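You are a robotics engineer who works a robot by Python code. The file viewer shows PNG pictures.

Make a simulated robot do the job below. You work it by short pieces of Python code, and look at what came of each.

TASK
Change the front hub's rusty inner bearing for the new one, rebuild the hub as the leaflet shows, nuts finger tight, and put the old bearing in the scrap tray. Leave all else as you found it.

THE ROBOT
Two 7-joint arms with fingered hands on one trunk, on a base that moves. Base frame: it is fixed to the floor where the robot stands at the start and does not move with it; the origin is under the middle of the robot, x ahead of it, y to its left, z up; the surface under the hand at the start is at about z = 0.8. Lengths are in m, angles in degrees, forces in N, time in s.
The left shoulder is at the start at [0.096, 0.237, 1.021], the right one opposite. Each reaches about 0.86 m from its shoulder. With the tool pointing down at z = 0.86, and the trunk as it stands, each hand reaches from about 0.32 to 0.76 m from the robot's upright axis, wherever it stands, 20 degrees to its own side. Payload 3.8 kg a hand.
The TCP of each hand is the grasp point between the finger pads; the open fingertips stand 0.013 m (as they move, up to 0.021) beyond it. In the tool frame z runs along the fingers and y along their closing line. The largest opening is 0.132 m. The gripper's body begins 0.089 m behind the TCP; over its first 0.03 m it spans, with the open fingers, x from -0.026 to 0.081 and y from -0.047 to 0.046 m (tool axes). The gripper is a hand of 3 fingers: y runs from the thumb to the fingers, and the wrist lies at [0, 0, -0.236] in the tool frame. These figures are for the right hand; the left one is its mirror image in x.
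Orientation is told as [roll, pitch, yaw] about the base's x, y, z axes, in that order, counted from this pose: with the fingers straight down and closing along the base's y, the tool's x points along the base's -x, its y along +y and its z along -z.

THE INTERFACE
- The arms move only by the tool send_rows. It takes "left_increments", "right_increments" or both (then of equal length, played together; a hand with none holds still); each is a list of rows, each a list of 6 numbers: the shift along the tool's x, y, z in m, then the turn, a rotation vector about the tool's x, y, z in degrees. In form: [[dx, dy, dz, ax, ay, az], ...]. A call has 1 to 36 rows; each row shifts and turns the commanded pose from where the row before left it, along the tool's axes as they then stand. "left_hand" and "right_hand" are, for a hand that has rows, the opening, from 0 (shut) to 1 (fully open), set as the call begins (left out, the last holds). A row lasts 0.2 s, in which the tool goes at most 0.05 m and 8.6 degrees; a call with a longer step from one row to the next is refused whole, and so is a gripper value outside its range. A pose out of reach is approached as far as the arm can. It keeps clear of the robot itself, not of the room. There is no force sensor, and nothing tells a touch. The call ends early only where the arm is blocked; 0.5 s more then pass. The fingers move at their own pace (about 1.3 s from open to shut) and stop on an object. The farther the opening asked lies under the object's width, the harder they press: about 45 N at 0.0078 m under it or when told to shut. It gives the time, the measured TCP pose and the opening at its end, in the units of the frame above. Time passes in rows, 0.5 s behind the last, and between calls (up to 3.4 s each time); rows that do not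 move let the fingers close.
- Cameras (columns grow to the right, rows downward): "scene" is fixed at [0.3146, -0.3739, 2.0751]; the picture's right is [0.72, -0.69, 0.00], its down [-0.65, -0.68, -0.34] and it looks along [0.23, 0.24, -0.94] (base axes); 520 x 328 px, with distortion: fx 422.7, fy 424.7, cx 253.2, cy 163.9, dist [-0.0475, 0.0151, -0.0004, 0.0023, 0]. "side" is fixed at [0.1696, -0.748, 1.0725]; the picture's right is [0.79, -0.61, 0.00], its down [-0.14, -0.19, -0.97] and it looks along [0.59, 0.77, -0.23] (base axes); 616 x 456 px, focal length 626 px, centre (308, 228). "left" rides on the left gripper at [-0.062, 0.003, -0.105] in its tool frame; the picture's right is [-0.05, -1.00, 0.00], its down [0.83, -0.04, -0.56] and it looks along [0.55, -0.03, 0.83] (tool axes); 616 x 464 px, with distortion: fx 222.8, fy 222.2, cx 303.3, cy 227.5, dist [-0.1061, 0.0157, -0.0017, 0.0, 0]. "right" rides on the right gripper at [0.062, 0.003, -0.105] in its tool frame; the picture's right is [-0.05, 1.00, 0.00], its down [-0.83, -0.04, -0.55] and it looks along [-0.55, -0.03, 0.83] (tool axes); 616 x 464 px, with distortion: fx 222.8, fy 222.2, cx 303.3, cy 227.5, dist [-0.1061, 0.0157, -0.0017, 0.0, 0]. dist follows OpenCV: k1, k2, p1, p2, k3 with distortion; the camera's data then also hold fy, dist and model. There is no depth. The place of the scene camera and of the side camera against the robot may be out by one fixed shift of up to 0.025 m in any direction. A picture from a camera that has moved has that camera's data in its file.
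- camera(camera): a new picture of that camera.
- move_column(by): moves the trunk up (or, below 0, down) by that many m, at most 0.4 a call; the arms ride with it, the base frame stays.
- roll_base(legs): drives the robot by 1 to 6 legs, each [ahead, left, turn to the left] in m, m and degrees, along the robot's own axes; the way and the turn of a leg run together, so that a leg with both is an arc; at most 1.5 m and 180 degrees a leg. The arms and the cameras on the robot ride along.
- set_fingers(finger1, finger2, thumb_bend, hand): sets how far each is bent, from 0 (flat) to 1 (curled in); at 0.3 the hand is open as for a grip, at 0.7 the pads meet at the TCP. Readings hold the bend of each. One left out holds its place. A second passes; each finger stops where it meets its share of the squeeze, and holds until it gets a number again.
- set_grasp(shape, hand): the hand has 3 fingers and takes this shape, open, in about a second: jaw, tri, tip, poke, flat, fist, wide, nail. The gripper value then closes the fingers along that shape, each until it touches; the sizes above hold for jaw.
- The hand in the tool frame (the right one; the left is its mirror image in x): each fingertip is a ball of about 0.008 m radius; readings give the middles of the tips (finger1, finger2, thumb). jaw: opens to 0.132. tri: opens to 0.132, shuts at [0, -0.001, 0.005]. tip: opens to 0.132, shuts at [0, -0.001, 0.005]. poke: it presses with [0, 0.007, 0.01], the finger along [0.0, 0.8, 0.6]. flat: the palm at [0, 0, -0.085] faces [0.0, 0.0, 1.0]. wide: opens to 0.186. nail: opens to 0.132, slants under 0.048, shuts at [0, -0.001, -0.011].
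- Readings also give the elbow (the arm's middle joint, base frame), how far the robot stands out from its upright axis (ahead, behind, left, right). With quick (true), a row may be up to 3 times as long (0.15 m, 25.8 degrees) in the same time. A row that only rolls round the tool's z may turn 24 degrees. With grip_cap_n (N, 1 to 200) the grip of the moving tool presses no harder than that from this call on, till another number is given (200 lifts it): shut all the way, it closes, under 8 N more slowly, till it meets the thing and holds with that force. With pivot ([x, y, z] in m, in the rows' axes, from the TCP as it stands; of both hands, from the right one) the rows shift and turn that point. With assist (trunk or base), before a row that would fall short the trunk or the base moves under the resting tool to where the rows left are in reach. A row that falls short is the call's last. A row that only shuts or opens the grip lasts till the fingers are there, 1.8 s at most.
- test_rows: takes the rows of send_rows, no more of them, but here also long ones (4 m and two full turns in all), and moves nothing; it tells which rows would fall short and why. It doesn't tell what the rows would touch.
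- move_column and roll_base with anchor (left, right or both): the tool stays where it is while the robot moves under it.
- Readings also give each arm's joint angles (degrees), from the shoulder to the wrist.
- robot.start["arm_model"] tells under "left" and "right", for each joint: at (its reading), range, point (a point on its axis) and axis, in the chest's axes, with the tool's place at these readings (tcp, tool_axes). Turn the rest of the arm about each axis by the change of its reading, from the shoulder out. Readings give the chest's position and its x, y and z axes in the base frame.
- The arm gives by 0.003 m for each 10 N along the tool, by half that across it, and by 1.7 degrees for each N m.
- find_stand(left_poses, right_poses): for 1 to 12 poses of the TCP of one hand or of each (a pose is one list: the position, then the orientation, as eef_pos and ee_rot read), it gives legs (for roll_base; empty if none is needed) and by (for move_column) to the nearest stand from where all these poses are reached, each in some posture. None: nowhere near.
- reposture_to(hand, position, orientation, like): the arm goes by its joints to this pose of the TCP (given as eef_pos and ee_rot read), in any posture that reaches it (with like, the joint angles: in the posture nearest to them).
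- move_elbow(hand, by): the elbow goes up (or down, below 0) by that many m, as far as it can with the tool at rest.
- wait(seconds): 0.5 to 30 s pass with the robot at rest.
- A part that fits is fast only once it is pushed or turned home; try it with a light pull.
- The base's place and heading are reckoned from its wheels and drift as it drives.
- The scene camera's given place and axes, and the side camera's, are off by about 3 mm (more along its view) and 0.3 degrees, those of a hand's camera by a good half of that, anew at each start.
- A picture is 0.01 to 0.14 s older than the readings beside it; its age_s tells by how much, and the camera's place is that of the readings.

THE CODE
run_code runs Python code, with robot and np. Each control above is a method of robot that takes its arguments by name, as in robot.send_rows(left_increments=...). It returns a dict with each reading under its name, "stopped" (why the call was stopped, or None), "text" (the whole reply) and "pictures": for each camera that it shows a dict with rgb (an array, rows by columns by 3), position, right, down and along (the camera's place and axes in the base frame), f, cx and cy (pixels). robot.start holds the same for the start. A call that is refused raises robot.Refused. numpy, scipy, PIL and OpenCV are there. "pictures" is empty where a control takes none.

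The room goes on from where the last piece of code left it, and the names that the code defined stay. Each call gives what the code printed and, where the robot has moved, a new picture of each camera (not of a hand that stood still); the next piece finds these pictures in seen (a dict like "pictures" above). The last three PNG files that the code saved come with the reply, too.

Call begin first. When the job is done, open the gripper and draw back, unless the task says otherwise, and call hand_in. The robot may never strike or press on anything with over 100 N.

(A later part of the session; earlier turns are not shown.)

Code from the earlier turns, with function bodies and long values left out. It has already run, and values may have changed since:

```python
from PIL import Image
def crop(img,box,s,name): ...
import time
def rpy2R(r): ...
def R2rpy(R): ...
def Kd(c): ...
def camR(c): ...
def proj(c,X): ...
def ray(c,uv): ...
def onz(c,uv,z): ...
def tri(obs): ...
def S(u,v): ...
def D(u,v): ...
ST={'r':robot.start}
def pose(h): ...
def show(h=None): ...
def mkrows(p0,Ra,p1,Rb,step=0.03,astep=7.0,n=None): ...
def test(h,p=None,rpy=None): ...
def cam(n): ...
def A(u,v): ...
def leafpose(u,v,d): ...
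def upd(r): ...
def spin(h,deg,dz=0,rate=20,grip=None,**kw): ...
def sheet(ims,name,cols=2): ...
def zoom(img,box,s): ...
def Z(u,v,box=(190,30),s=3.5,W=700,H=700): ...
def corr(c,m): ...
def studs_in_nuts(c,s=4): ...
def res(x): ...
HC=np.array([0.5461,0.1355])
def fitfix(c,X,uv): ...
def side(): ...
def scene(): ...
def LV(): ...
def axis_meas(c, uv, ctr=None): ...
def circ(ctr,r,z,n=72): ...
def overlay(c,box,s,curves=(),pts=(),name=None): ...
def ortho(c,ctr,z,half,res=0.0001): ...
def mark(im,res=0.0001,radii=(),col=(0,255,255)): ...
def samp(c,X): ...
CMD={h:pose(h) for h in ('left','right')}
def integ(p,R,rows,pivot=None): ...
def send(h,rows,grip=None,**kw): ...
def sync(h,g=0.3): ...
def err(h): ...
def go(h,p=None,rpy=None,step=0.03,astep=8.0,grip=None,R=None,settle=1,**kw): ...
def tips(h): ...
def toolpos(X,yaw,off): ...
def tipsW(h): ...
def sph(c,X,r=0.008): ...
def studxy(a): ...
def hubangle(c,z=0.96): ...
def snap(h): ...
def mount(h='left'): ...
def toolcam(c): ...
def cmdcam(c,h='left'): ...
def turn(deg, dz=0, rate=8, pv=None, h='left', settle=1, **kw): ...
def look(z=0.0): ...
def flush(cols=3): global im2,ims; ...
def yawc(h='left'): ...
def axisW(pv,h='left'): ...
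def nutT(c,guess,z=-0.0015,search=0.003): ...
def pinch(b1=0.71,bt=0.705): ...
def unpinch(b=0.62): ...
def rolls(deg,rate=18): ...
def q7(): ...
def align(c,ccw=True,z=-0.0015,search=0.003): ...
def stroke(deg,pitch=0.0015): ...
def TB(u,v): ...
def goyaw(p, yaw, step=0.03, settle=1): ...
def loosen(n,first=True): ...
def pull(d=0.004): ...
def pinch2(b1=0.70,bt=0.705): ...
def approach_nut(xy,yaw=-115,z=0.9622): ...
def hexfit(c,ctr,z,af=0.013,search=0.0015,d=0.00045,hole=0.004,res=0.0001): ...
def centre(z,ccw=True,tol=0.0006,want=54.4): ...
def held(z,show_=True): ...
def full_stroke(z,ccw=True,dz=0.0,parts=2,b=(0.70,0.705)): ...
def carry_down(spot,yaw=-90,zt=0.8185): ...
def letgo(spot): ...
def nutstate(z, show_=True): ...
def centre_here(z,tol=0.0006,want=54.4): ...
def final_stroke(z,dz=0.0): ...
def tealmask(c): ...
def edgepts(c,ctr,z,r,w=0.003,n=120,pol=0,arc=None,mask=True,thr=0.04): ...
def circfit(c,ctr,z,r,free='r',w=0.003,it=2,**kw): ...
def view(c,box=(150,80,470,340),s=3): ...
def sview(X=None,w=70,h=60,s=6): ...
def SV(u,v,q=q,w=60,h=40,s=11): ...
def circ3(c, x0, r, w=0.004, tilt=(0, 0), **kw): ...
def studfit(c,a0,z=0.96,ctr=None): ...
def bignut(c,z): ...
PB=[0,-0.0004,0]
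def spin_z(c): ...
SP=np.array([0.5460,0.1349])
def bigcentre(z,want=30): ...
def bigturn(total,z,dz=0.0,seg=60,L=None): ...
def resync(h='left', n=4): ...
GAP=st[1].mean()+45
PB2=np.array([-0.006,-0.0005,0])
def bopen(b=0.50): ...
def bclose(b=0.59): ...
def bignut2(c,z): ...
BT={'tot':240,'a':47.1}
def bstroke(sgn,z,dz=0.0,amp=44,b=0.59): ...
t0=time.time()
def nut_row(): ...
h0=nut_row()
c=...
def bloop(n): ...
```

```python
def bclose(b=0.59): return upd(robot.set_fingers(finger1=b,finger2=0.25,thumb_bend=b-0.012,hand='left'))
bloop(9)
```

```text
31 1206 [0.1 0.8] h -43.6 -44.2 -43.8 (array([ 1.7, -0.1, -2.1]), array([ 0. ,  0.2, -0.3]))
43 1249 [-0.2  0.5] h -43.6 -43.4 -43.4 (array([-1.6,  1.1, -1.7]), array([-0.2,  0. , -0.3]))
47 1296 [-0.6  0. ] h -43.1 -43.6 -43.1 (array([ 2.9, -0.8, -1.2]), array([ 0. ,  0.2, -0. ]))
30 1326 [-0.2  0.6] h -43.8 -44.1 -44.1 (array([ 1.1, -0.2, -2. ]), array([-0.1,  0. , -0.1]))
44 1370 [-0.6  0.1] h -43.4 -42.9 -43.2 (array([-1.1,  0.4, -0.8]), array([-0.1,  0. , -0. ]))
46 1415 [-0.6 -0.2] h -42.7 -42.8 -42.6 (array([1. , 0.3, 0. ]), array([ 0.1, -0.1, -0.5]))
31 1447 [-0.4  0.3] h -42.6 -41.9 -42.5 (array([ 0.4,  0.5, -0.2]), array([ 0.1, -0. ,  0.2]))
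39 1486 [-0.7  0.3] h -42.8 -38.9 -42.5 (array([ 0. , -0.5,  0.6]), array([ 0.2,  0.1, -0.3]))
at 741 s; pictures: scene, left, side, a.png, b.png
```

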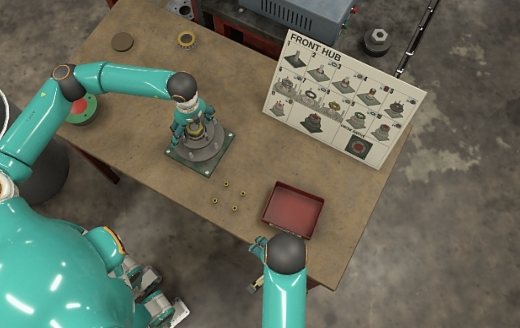

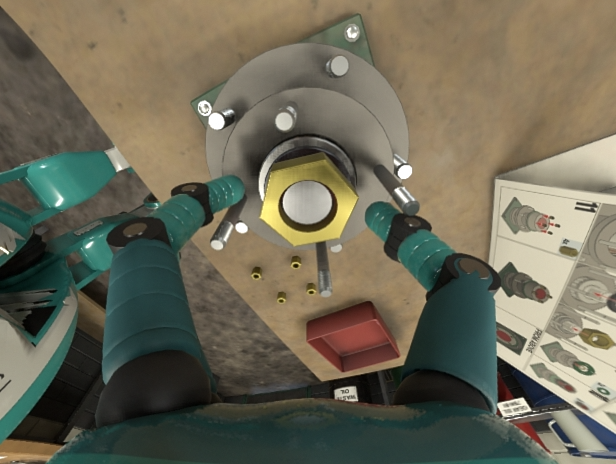

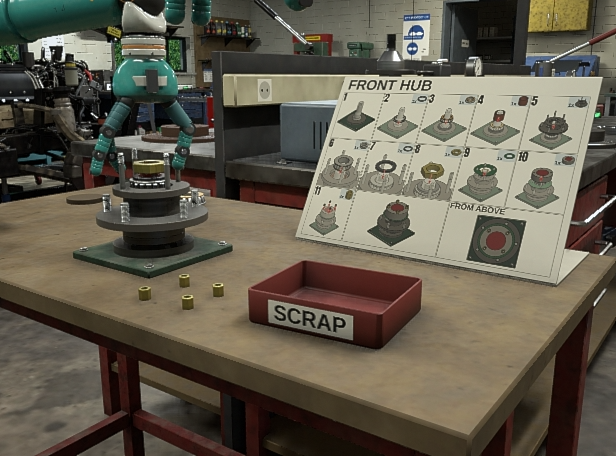

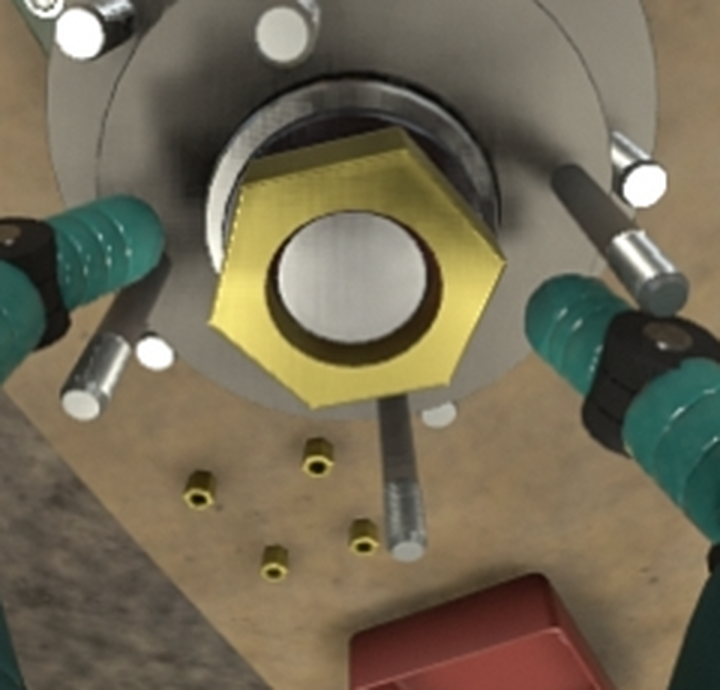

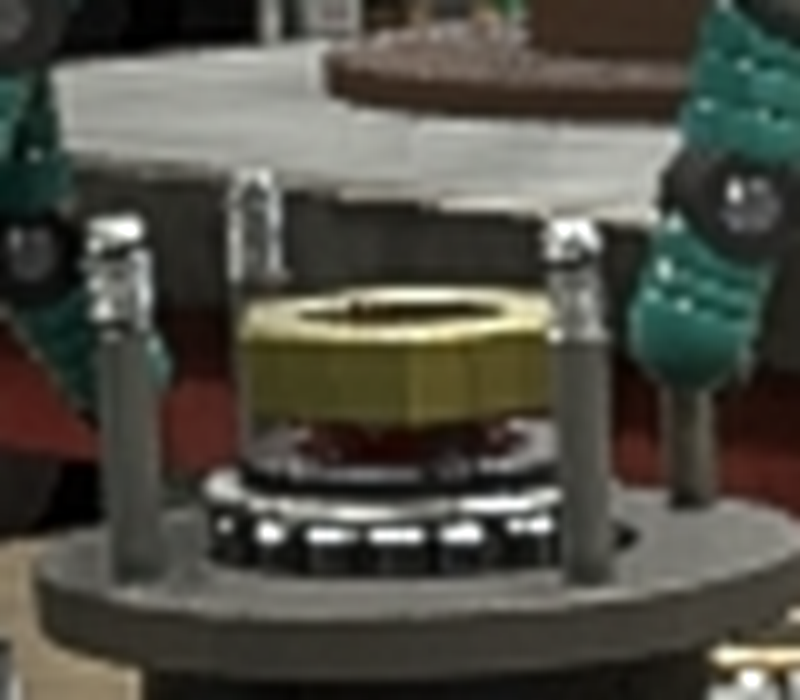

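```python
print(BT,CMD['left'][0],pose('left')[0])
c,d=bstroke(1,-0.001,dz=-0.001,amp=46)
send('left',rolls(-22,11),pivot=list(PB2))
p,R=CMD['left'];go('left',[p[0],p[1],0.985],step=0.008,settle=1);resync(n=6)
fl=BT['a']+60*round((GAP+90-BT['a'])/60);print('flat',fl,'gap',GAP+90)
send('left',[[0]*6]*3,grip=0.48,grip_cap_n=15)
go('left',toolpos([*SP,0.985],fl-90,PB),[0,0,fl-90],settle=1)
go('left',toolpos([*SP,0.9398],fl-90,PB),step=0.007,settle=2);c=LV();print(err('left'),bignut(c,-0.002))
Image.fromarray(view(c,(190,110,430,340),3)).save('a.png');Image.fromarray(sview(np.r_[HC,0.935],40,35,10)).save('b.png')
```

```text
{'tot': np.float64(1485.8000000000002), 'a': np.float64(32.9)} [0.5446 0.129  0.9397] [0.5448 0.1287 0.9417]
step -5.4 total 1480 [ 0.5 -0. ] 13.9 sp 0.0588 (array([ 0.2, -0.1, -0.2]), array([-0.1,  0.3, -0.4]))
resync [ 0.3 -0.7  0.7] [ 0.18  0.2  -0.2 ] [0.7 0.7 0.7]
flat 147.5 gap 141.15
(array([-1. ,  0.2, -1.7]), array([-0.2, -0.1, -0.1])) (array([ 0.001 , -0.0003]), 30.2, 14.3)
at 756 s; pictures: scene, left, side, a.png, b.png
```

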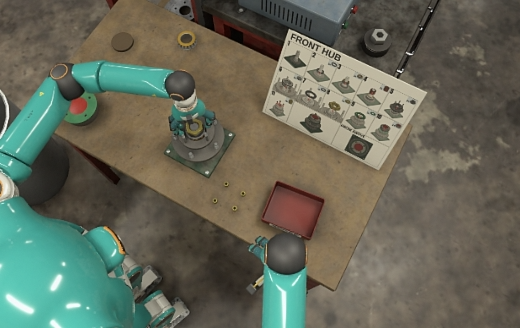

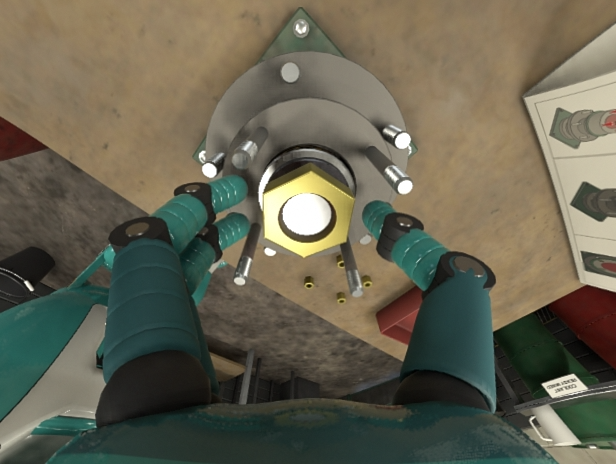

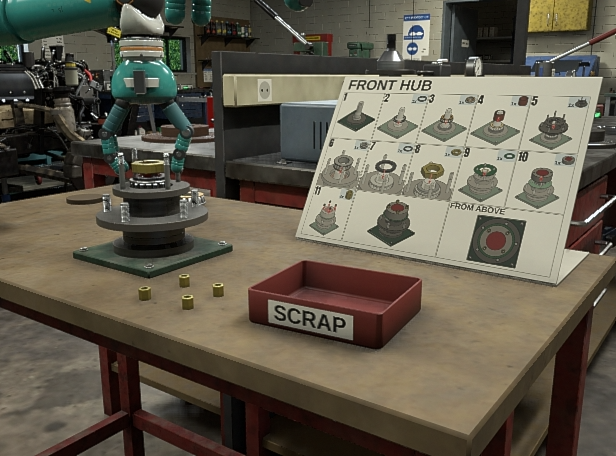

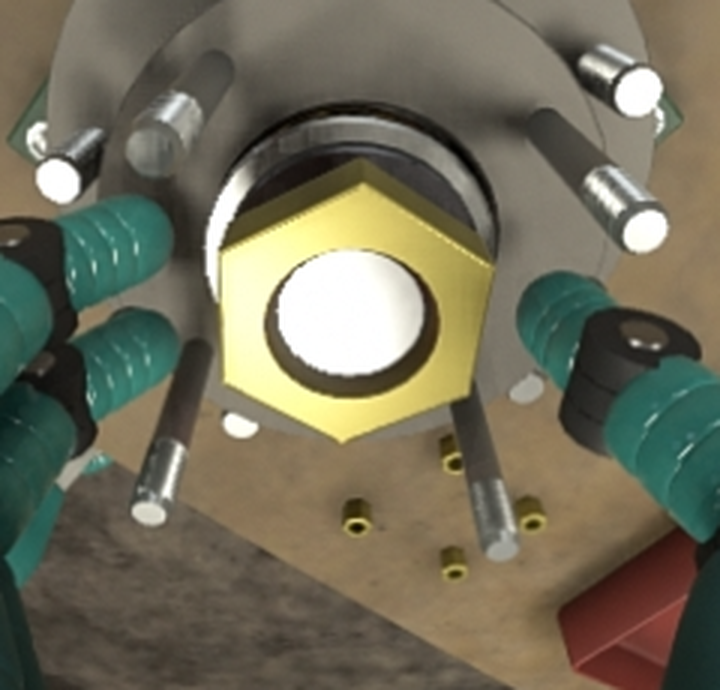

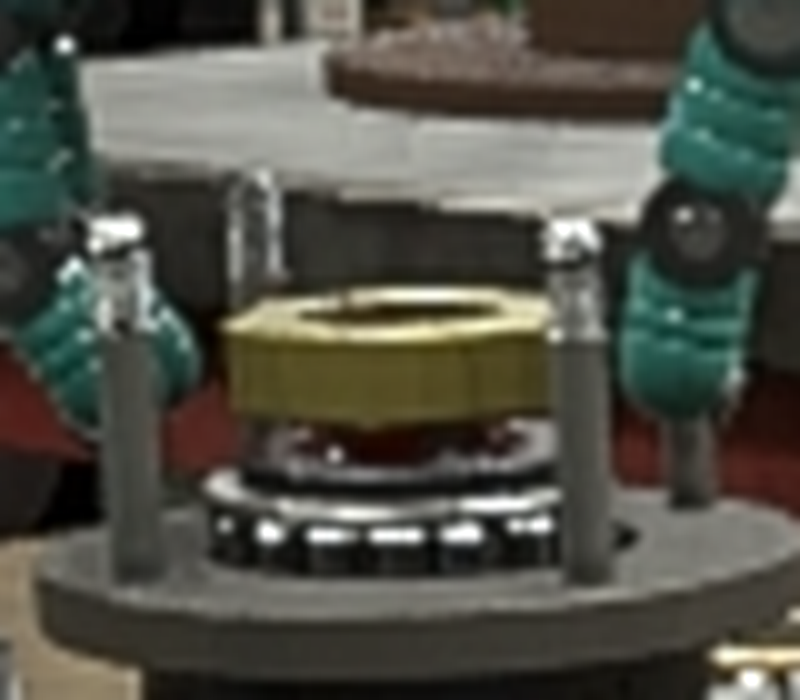

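```python
send('left',[[0.0006,0,-0.0025,0,0,0]]+[[0]*6]*5,grip=0.48)
send('left',[[0]*6]*5,grip=0.28,grip_cap_n=15);c=LV();print(err('left'),tips('left').tolist(),bignut(c,0.0));L=[view(c,(190,110,430,340),2.5)]
send('left',[[0,0,-0.001,0,0,-1]]*4+[[0]*6],pivot=PB);c=LV();print(err('left'),tips('left').tolist(),bignut(c,0.0),nut_row());L.append(view(c,(190,110,430,340),2.5))
sheet(L,'a.png');Image.fromarray(sview(np.r_[HC,0.935],40,35,10)).save('b.png')
```

```text
(array([-0.3,  0.2, -1.6]), array([-0.2, -0.2, -0.1])) [[-0.0126, 0.0294, 0.0041], [0.0123, 0.0295, 0.0054], [0.0002, -0.0287, 0.0042]] (array([0.0005, 0.0003]), 31.1, 15.4)
(array([ 0.4, -0.7,  0.3]), array([-0.2, -0.2, -0.1])) [[-0.0126, 0.0294, 0.0041], [0.0123, 0.0295, 0.0054], [0.0002, -0.0287, 0.0042]] (array([0.0006, 0.0004]), 31.2, 14.3) -37.2
at 760 s; pictures: scene, left, side, a.png, b.png
```

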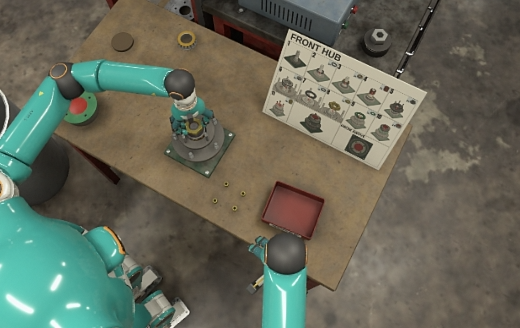

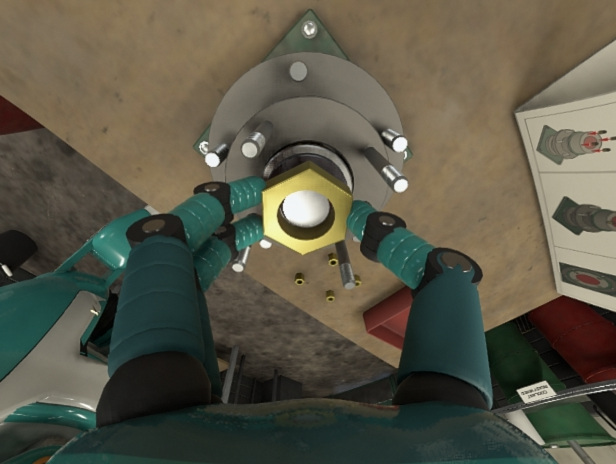

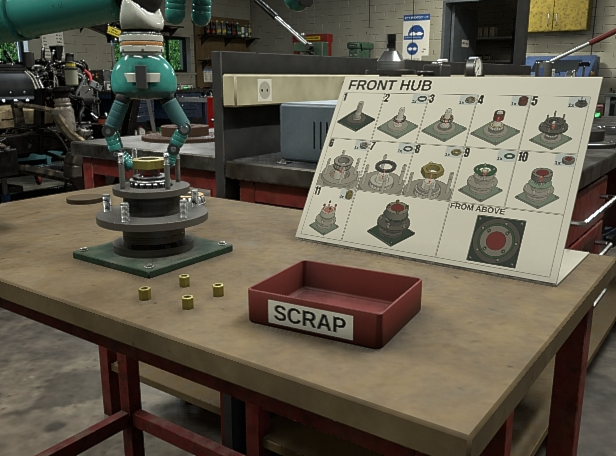

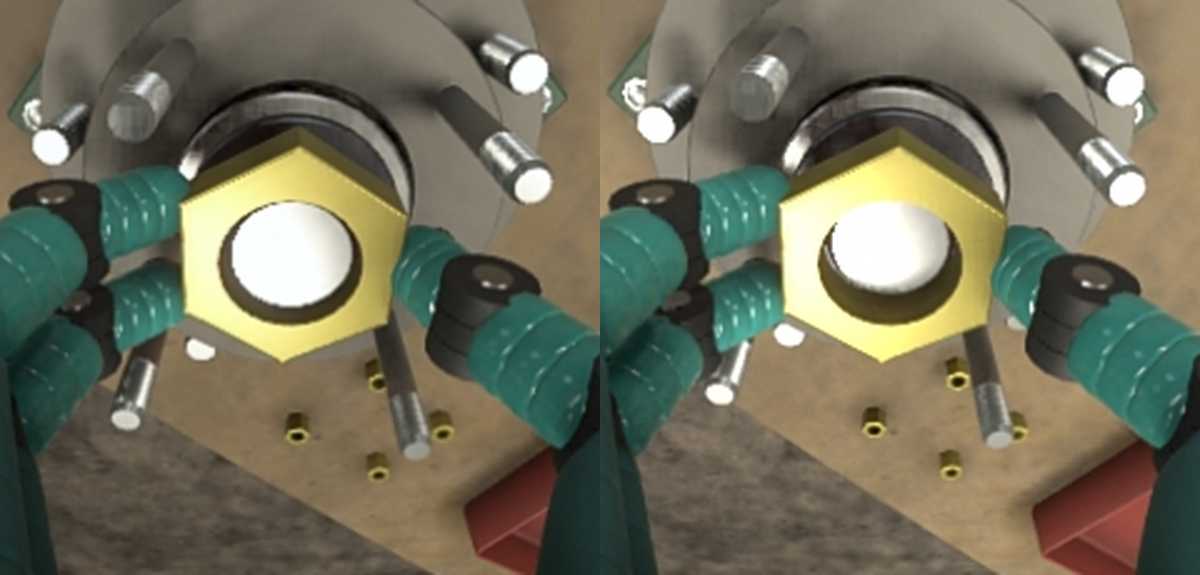

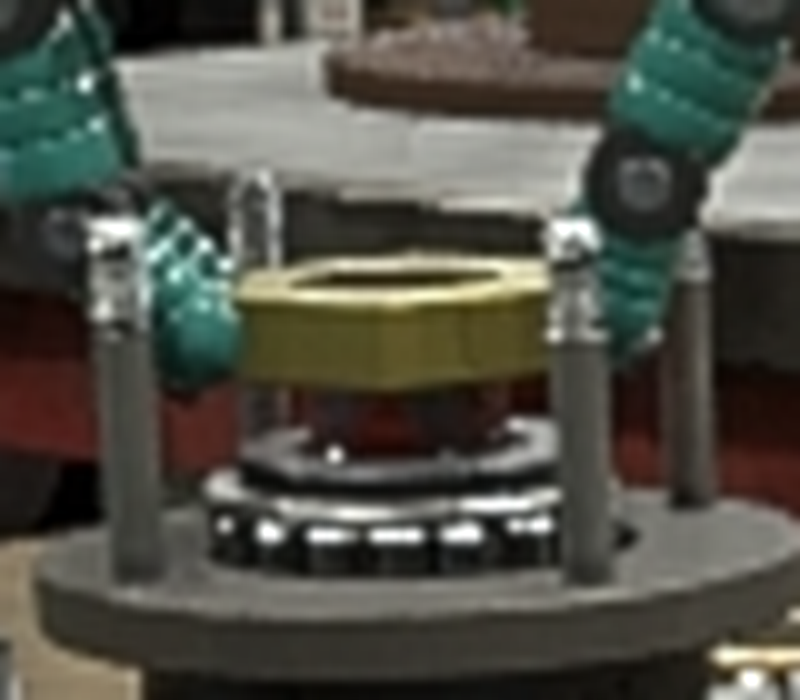

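```python
send('left',[[0,0,-0.002,0,0,0]]*4+[[0,0,-0.008,0,0,0]]*5+[[0]*6]);c=LV();print(CMD['left'][0],bignut(c,0.0))
BN=TB(0.435,0.10);print(BN)
goyaw([*BN,0.99],107.2,step=0.025,settle=0)
go('left',[*BN,0.83],step=0.02,settle=0)
for z in (0.8175,0.8150):
    go('left',[*BN,z],step=0.004,settle=1);c=LV();print(z,err('left'),bignut(c,0.0))
Image.fromarray(sview(None,40,35,10)).save('b.png')
```

```text
[0.5453 0.1346 0.9943] (array([0.0007, 0.0004]), 31.0, 14.7)
[0.386  0.2242]
0.8175 (array([ 2.1,  1. , -2. ]), array([-0.1, -0.2, -0.2])) (array([0.0006, 0.0004]), 30.7, 18.1)
0.815 (array([0.7, 0.5, 0. ]), array([-0.1, -0.3, -0.2])) (array([0.0006, 0.0004]), 30.9, 18.1)
at 769 s; pictures: scene, left, side, b.png
```

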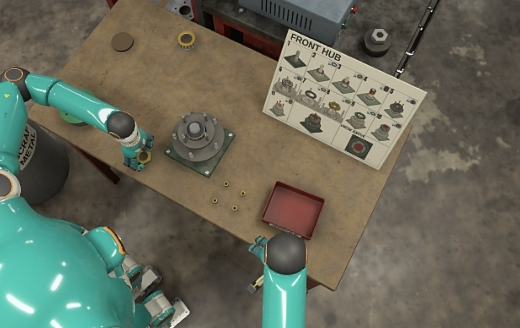

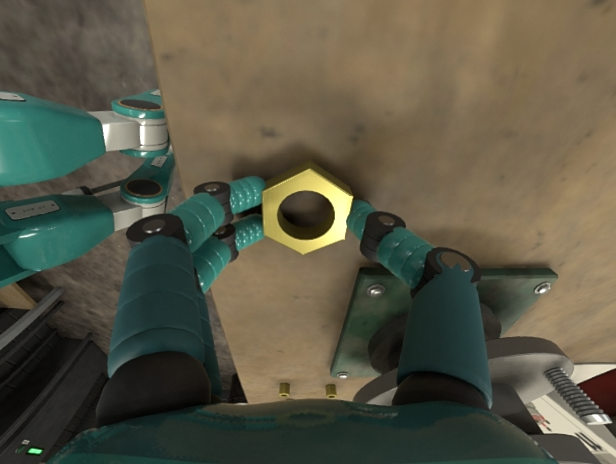

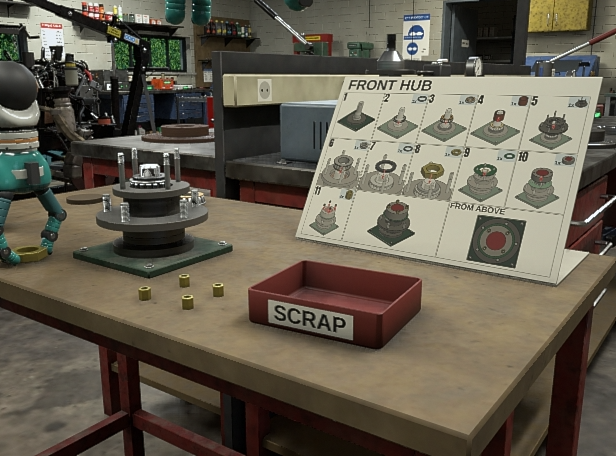

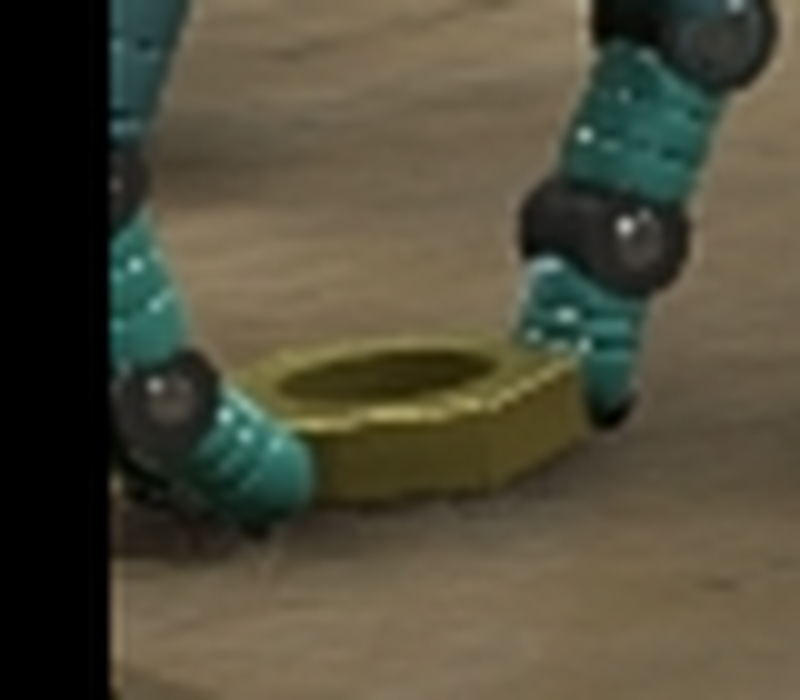

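```python
go('left',[*BN,0.8145],step=0.004,settle=0)
send('left',[[0]*6]*3,grip=0.40);send('left',[[0,0,-0.001,0,0,0]]+[[0]*6]*2,grip=0.52)
go('left',[*BN,0.87],step=0.012,settle=2);c=LV();BNfit=hexfit(cmdcam(c),BN,0.8125,af=0.046,search=0.003,hole=0.0152,res=0.0002,d=0.0007);print(BNfit)
go('left',[*BN,0.99],step=0.04,settle=0)
goyaw([*SP,0.98],51,settle=2);c=LV();cc=cmdcam(c)
Image.fromarray(view(c,(230,100,390,260),6)).save('a.png');Image.fromarray(sview(np.r_[HC,0.925],32,22,18)).save('b.png')
print(circfit(cc,SP,0.9215,0.026,w=0.0015),circfit(cc,SP,0.9165,0.030,w=0.0015),circfit(cc,SP,0.9355,0.0137,w=0.0012,pol=-1),studfit(cc,6))
```

```text
(array([0.3872, 0.2236]), 16.6, 17.5)
(array([0.5467, 0.1349, 0.9215, 0.027 ]), 71) (array([0.5474, 0.1351, 0.9165, 0.03  ]), 111) (array([0.5467, 0.1342, 0.9355, 0.0134]), 120) (array([0.5482, 0.1337]), array([6.2, 6.4, 6.1, 6.2]), array([0.0459, 0.0458, 0.0457, 0.0459]))
at 777 s; pictures: scene, left, side, a.png, b.png
```

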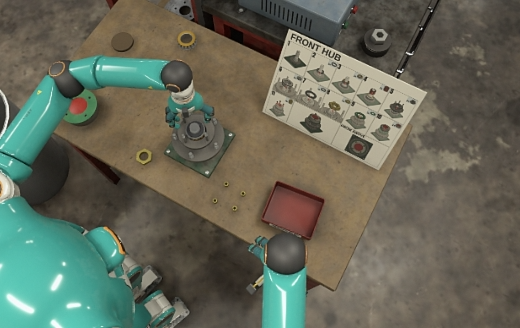

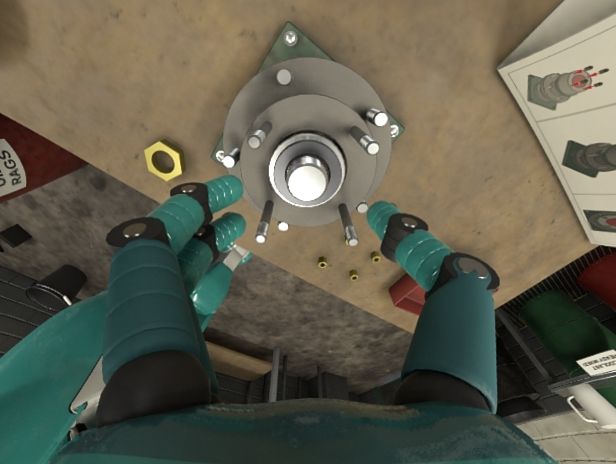

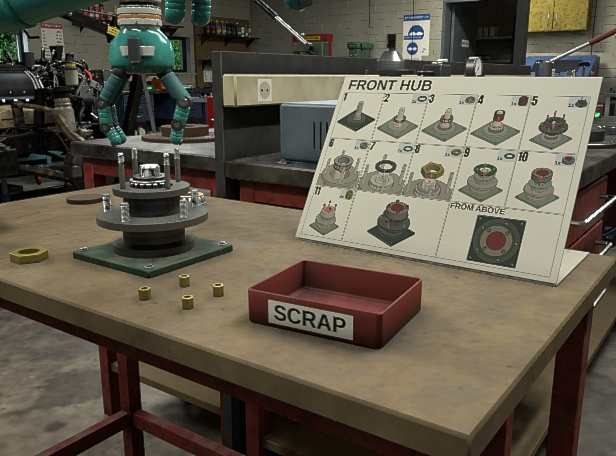

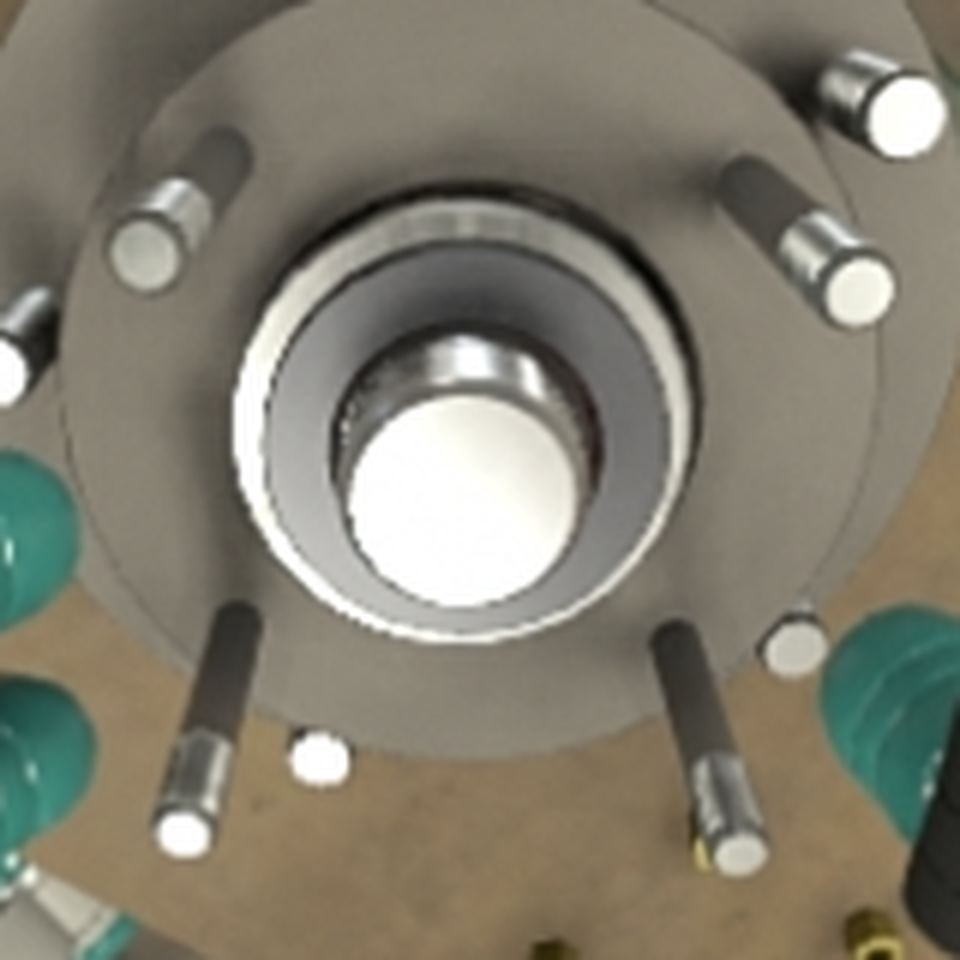

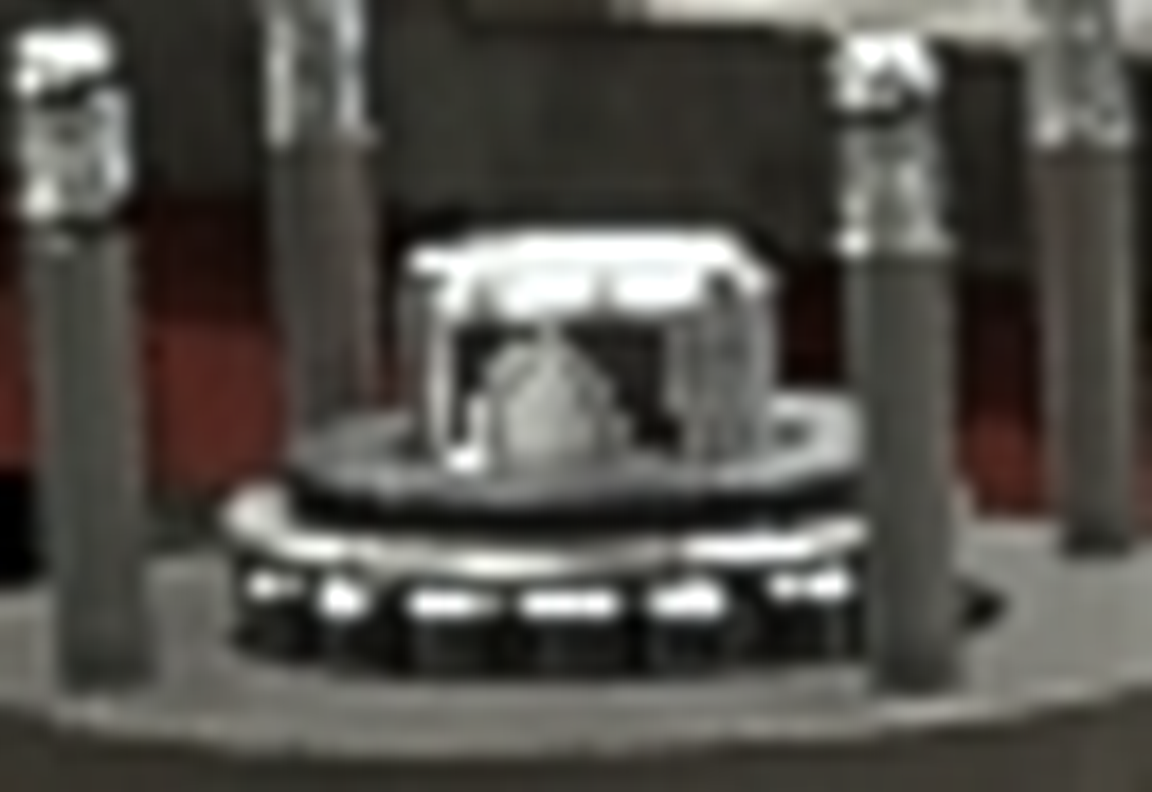

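```python
go('left',[0.5465,0.1346,0.9275],step=0.008,settle=2);c=LV();tc=toolcam(c)
w=circfit(tc,[0,0],0.007,0.026,w=0.0015);print(err('left'),w,circfit(tc,[0,0],0.011,0.030,w=0.0012),circfit(tc,[0,0],-0.008,0.0135,w=0.0015,pol=-1))
L=[view(c,(220,130,400,290),3.5)];M=[sview(np.r_[HC,0.925],36,26,9)]
send('left',[[0]*6]*3,grip=0.44,grip_cap_n=6)
send('left',[[0]*6]*8,grip=0.32);c=LV();print(err('left'),tips('left').tolist(),ST['r']['left_grip_width']);L.append(view(c,(220,130,400,290),3.5));M.append(sview(np.r_[HC,0.925],36,26,9))
send('left',[[0,0,-0.001,0,0,0]]*6+[[0]*6]);c=LV();print(err('left'),tips('left').tolist(),ST['r']['left_grip_width']);L.append(view(c,(220,130,400,290),3.5));M.append(sview(np.r_[HC,0.925],36,26,9))
sheet(L,'a.png');sheet(M,'b.png')
```

```text
(array([ 0.3, -0.4,  0.8]), array([-0.3, -0.1, -0.1])) (array([0.0008, 0.0009, 0.007 , 0.0264]), 86) (array([0.0006, 0.0015, 0.011 , 0.0301]), 85) (array([ 0.0008,  0.0005, -0.008 ,  0.0148]), 44)
(array([0.3, 0. , 2.8]), array([-0.3, -0.1, -0.1])) [[-0.0126, 0.0313, 0.0049], [0.0119, 0.0307, 0.0047], [-0.0006, -0.0306, 0.0037]] 0.045
(array([0. , 0.1, 0.2]), array([-0.3, -0. , -0.1])) [[-0.0122, 0.0278, 0.0052], [0.012, 0.0287, 0.0047], [-0.0006, -0.0276, 0.0043]] 0.0397
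at 784 s; pictures: scene, left, side, a.png, b.png
```

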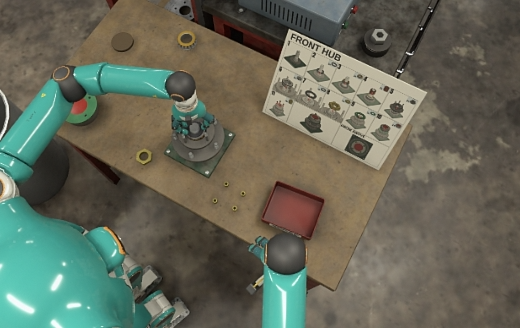

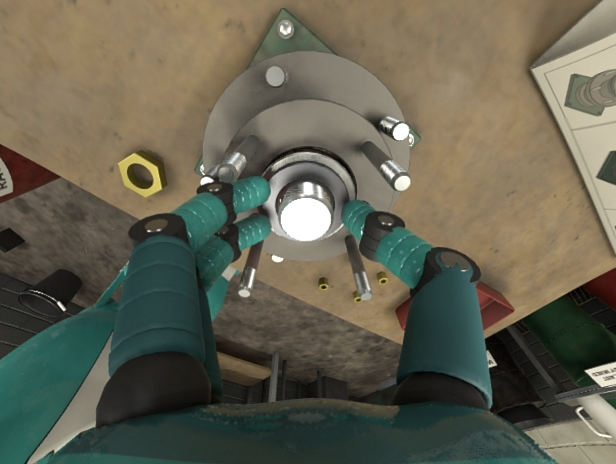

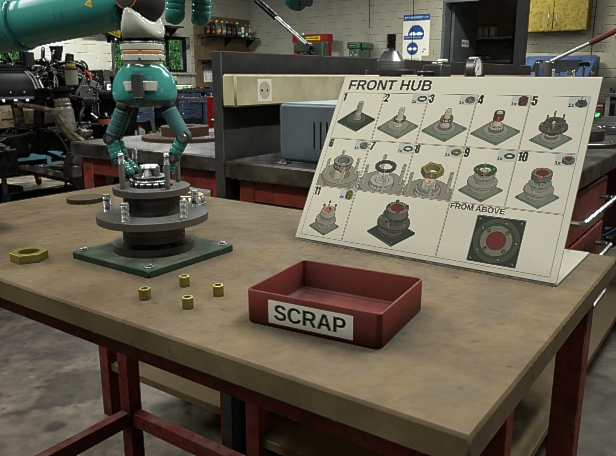

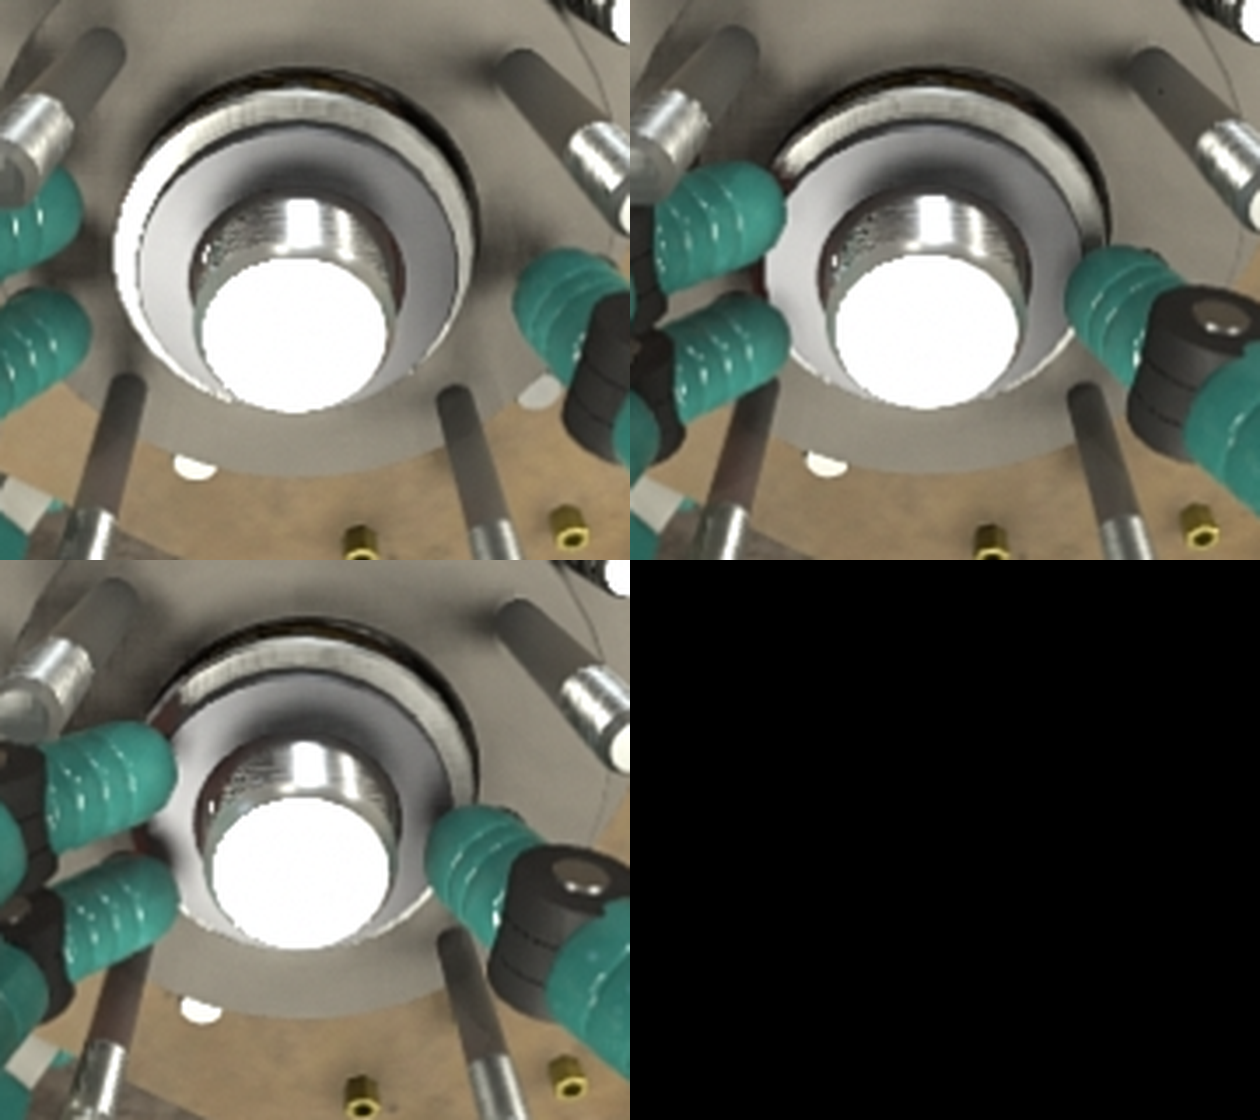

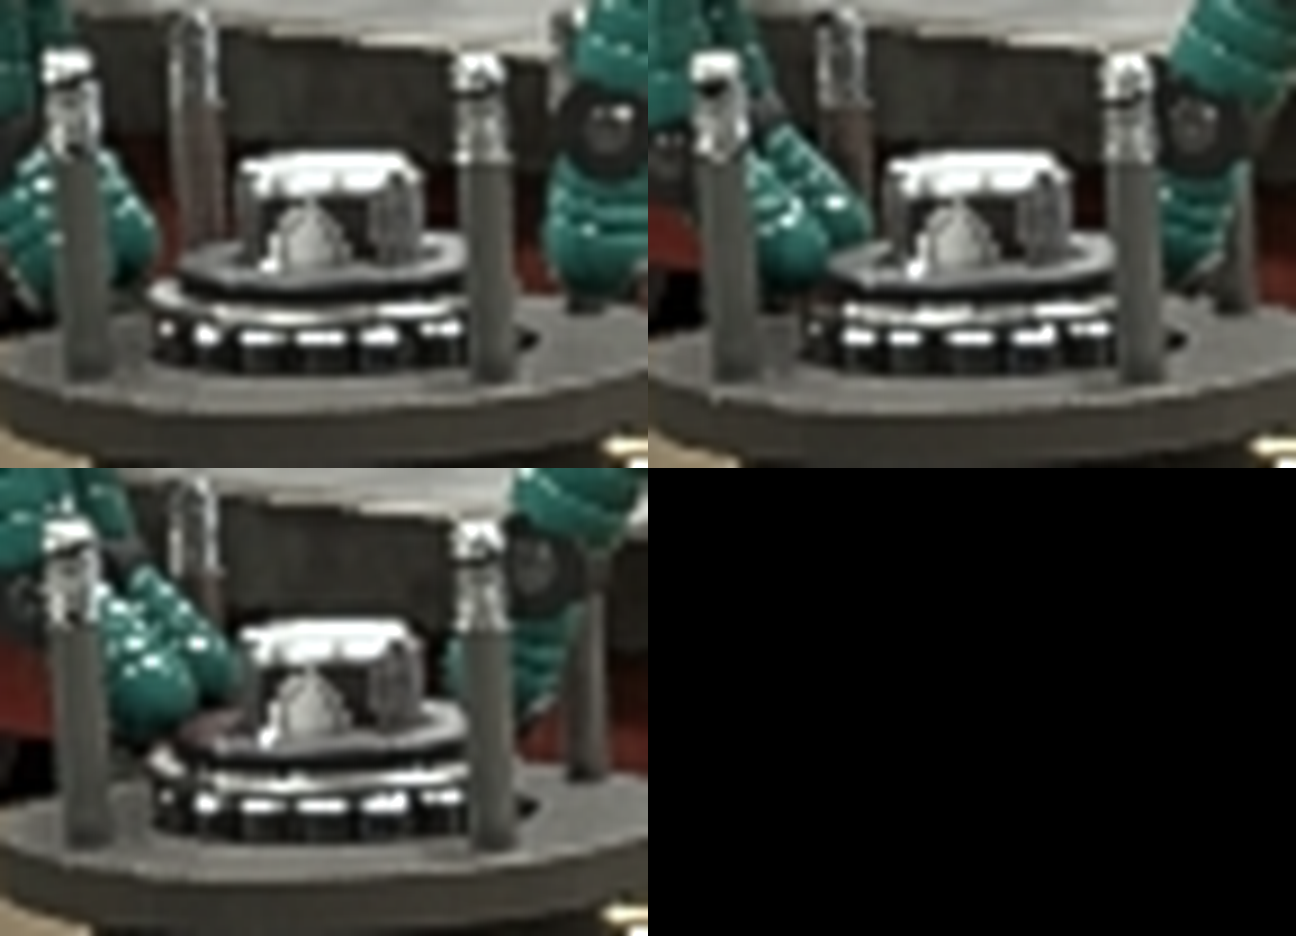

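```python
import inspect
h='left'
send(h,[[0]*6]*4,grip=0.58)
go(h,[SP[0],SP[1],0.9335],[0,0,51.15],step=0.005,settle=2)
c=LV();show(h);print(tips(h),err(h),CMD[h][0])
Image.fromarray(view(c,(100,60,510,400),2.5)).save('a.png');Image.fromarray(sview(np.r_[HC,0.92],80,70,6)).save('b.png')
```

```text
left [0.5468, 0.1342, 0.9341] [-0.3, 0.2, 50.9] w 0.0764 jaw bend [0.47, 0.47, 0.47] q [91.3, 47.0, -59.4, 84.3, -95.7, 97.5, 16.3] elb [0.3531, 0.3623, 1.1312]
[[-0.0118  0.0463  0.0054]
 [ 0.0115  0.0464  0.0047]
 [ 0.0001 -0.0472  0.0045]] (array([ 0.8, -0.7,  0.6]), array([-0.3, -0.1, -0.2])) [0.546  0.1349 0.9335]
at 787 s; pictures: scene, left, side, a.png, b.png
```

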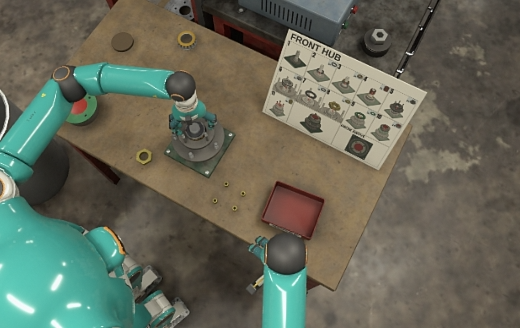

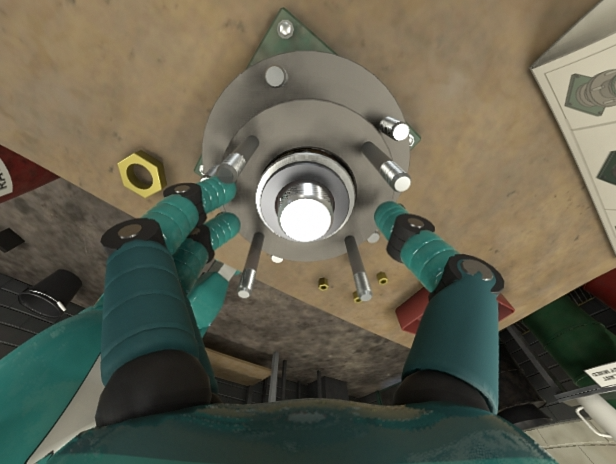

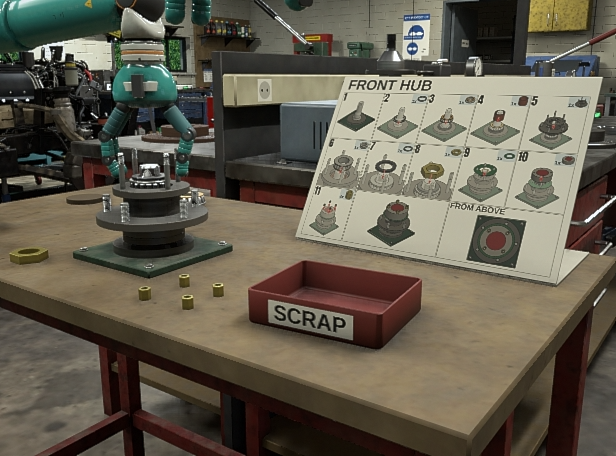

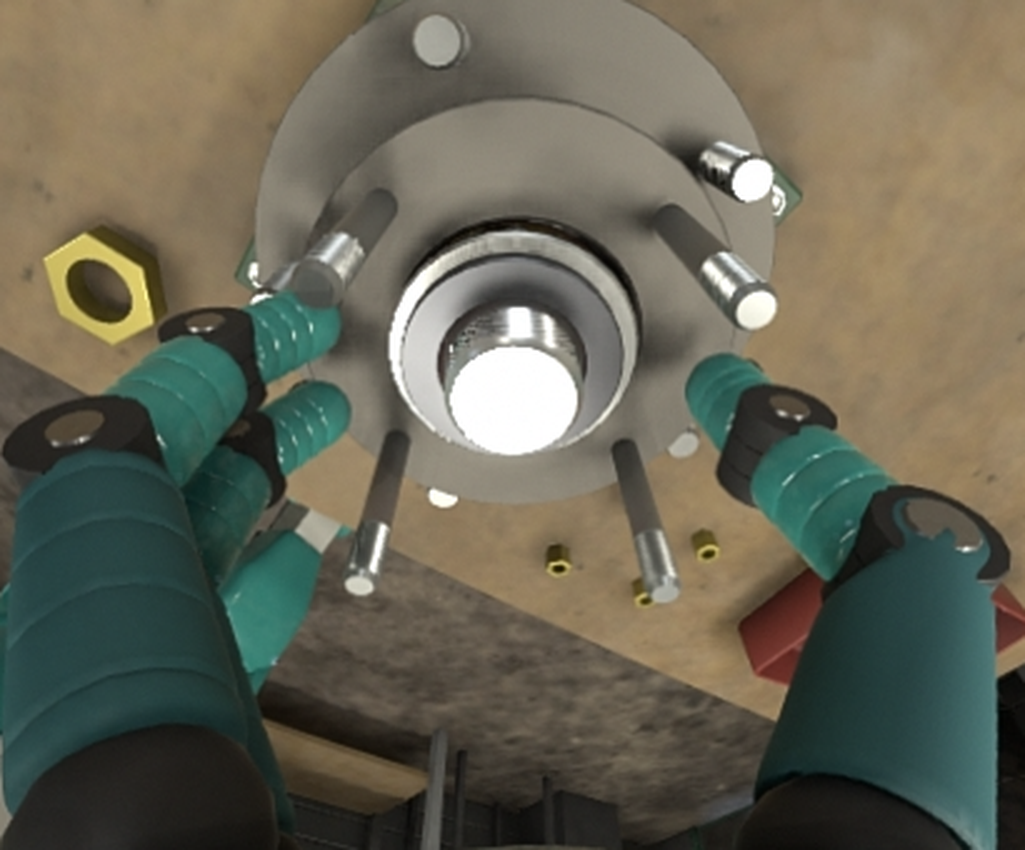

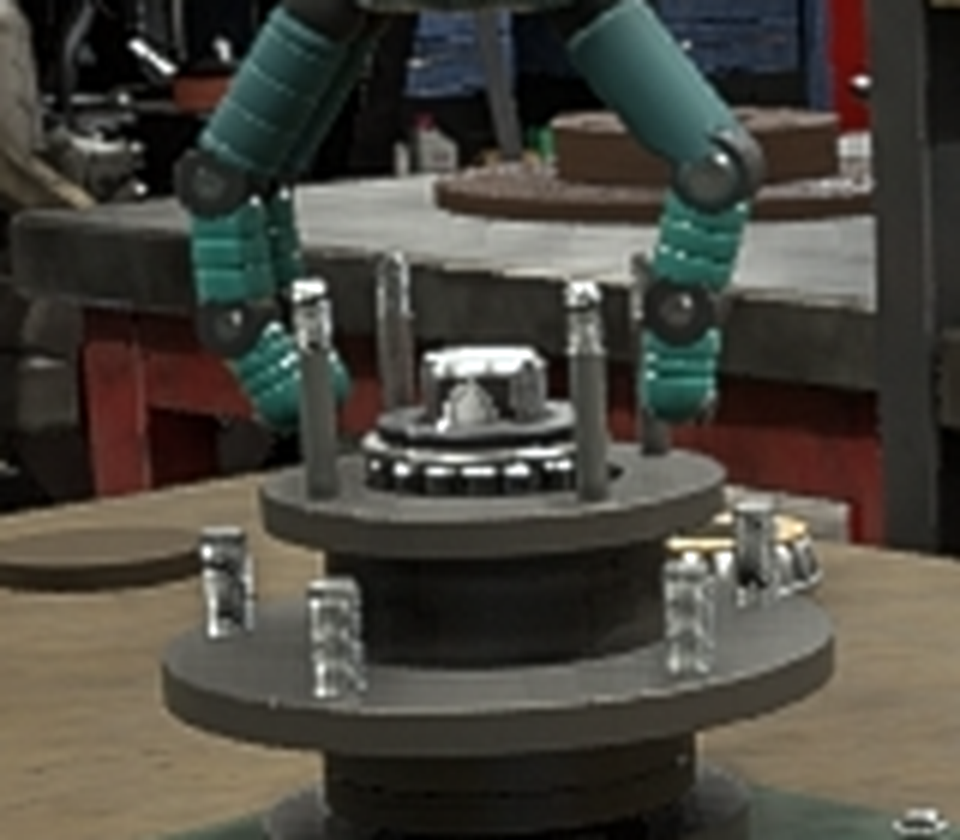

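```python
send(h,[[0]*6]*2,grip=0.52)
out=[];out2=[]
for z in (0.926,0.923,0.9205):
    go(h,[SP[0],SP[1],z],step=0.003,settle=2);print(z,err(h),tips(h).tolist())
    out.append(sview(np.r_[HC,0.92],60,35,8))
c=LV()
sheet(out,'b.png',1);Image.fromarray(view(c,(170,90,440,330),3.5)).save('a.png')
print(circfit(cmdcam(c),HC,0.9205,0.026,free='',w=0.0015),circfit(cmdcam(c),HC,0.9165,0.030,free='r',w=0.0015))
```

```text
0.926 (array([ 0.9,  0.1, -0.8]), array([-0.3, -0.1, -0.2])) [[-0.012, 0.0426, 0.0045], [0.0116, 0.0418, 0.0048], [-0.0003, -0.0426, 0.0036]]
0.923 (array([ 1.8, -0.2,  0.3]), array([-0.3, -0. , -0.2])) [[-0.012, 0.0426, 0.0045], [0.0116, 0.0418, 0.0048], [-0.0003, -0.0426, 0.0036]]
0.9205 (array([-0.1,  0.3,  1.8]), array([-0.2,  0. , -0.2])) [[-0.012, 0.0426, 0.0045], [0.0116, 0.0418, 0.0048], [-0.0003, -0.0426, 0.0036]]
(array([0.5449, 0.1352, 0.9205, 0.026 ]), 58) (array([0.5455, 0.1355, 0.9165, 0.0298]), 80)
at 790 s; pictures: scene, left, side, b.png, a.png
```

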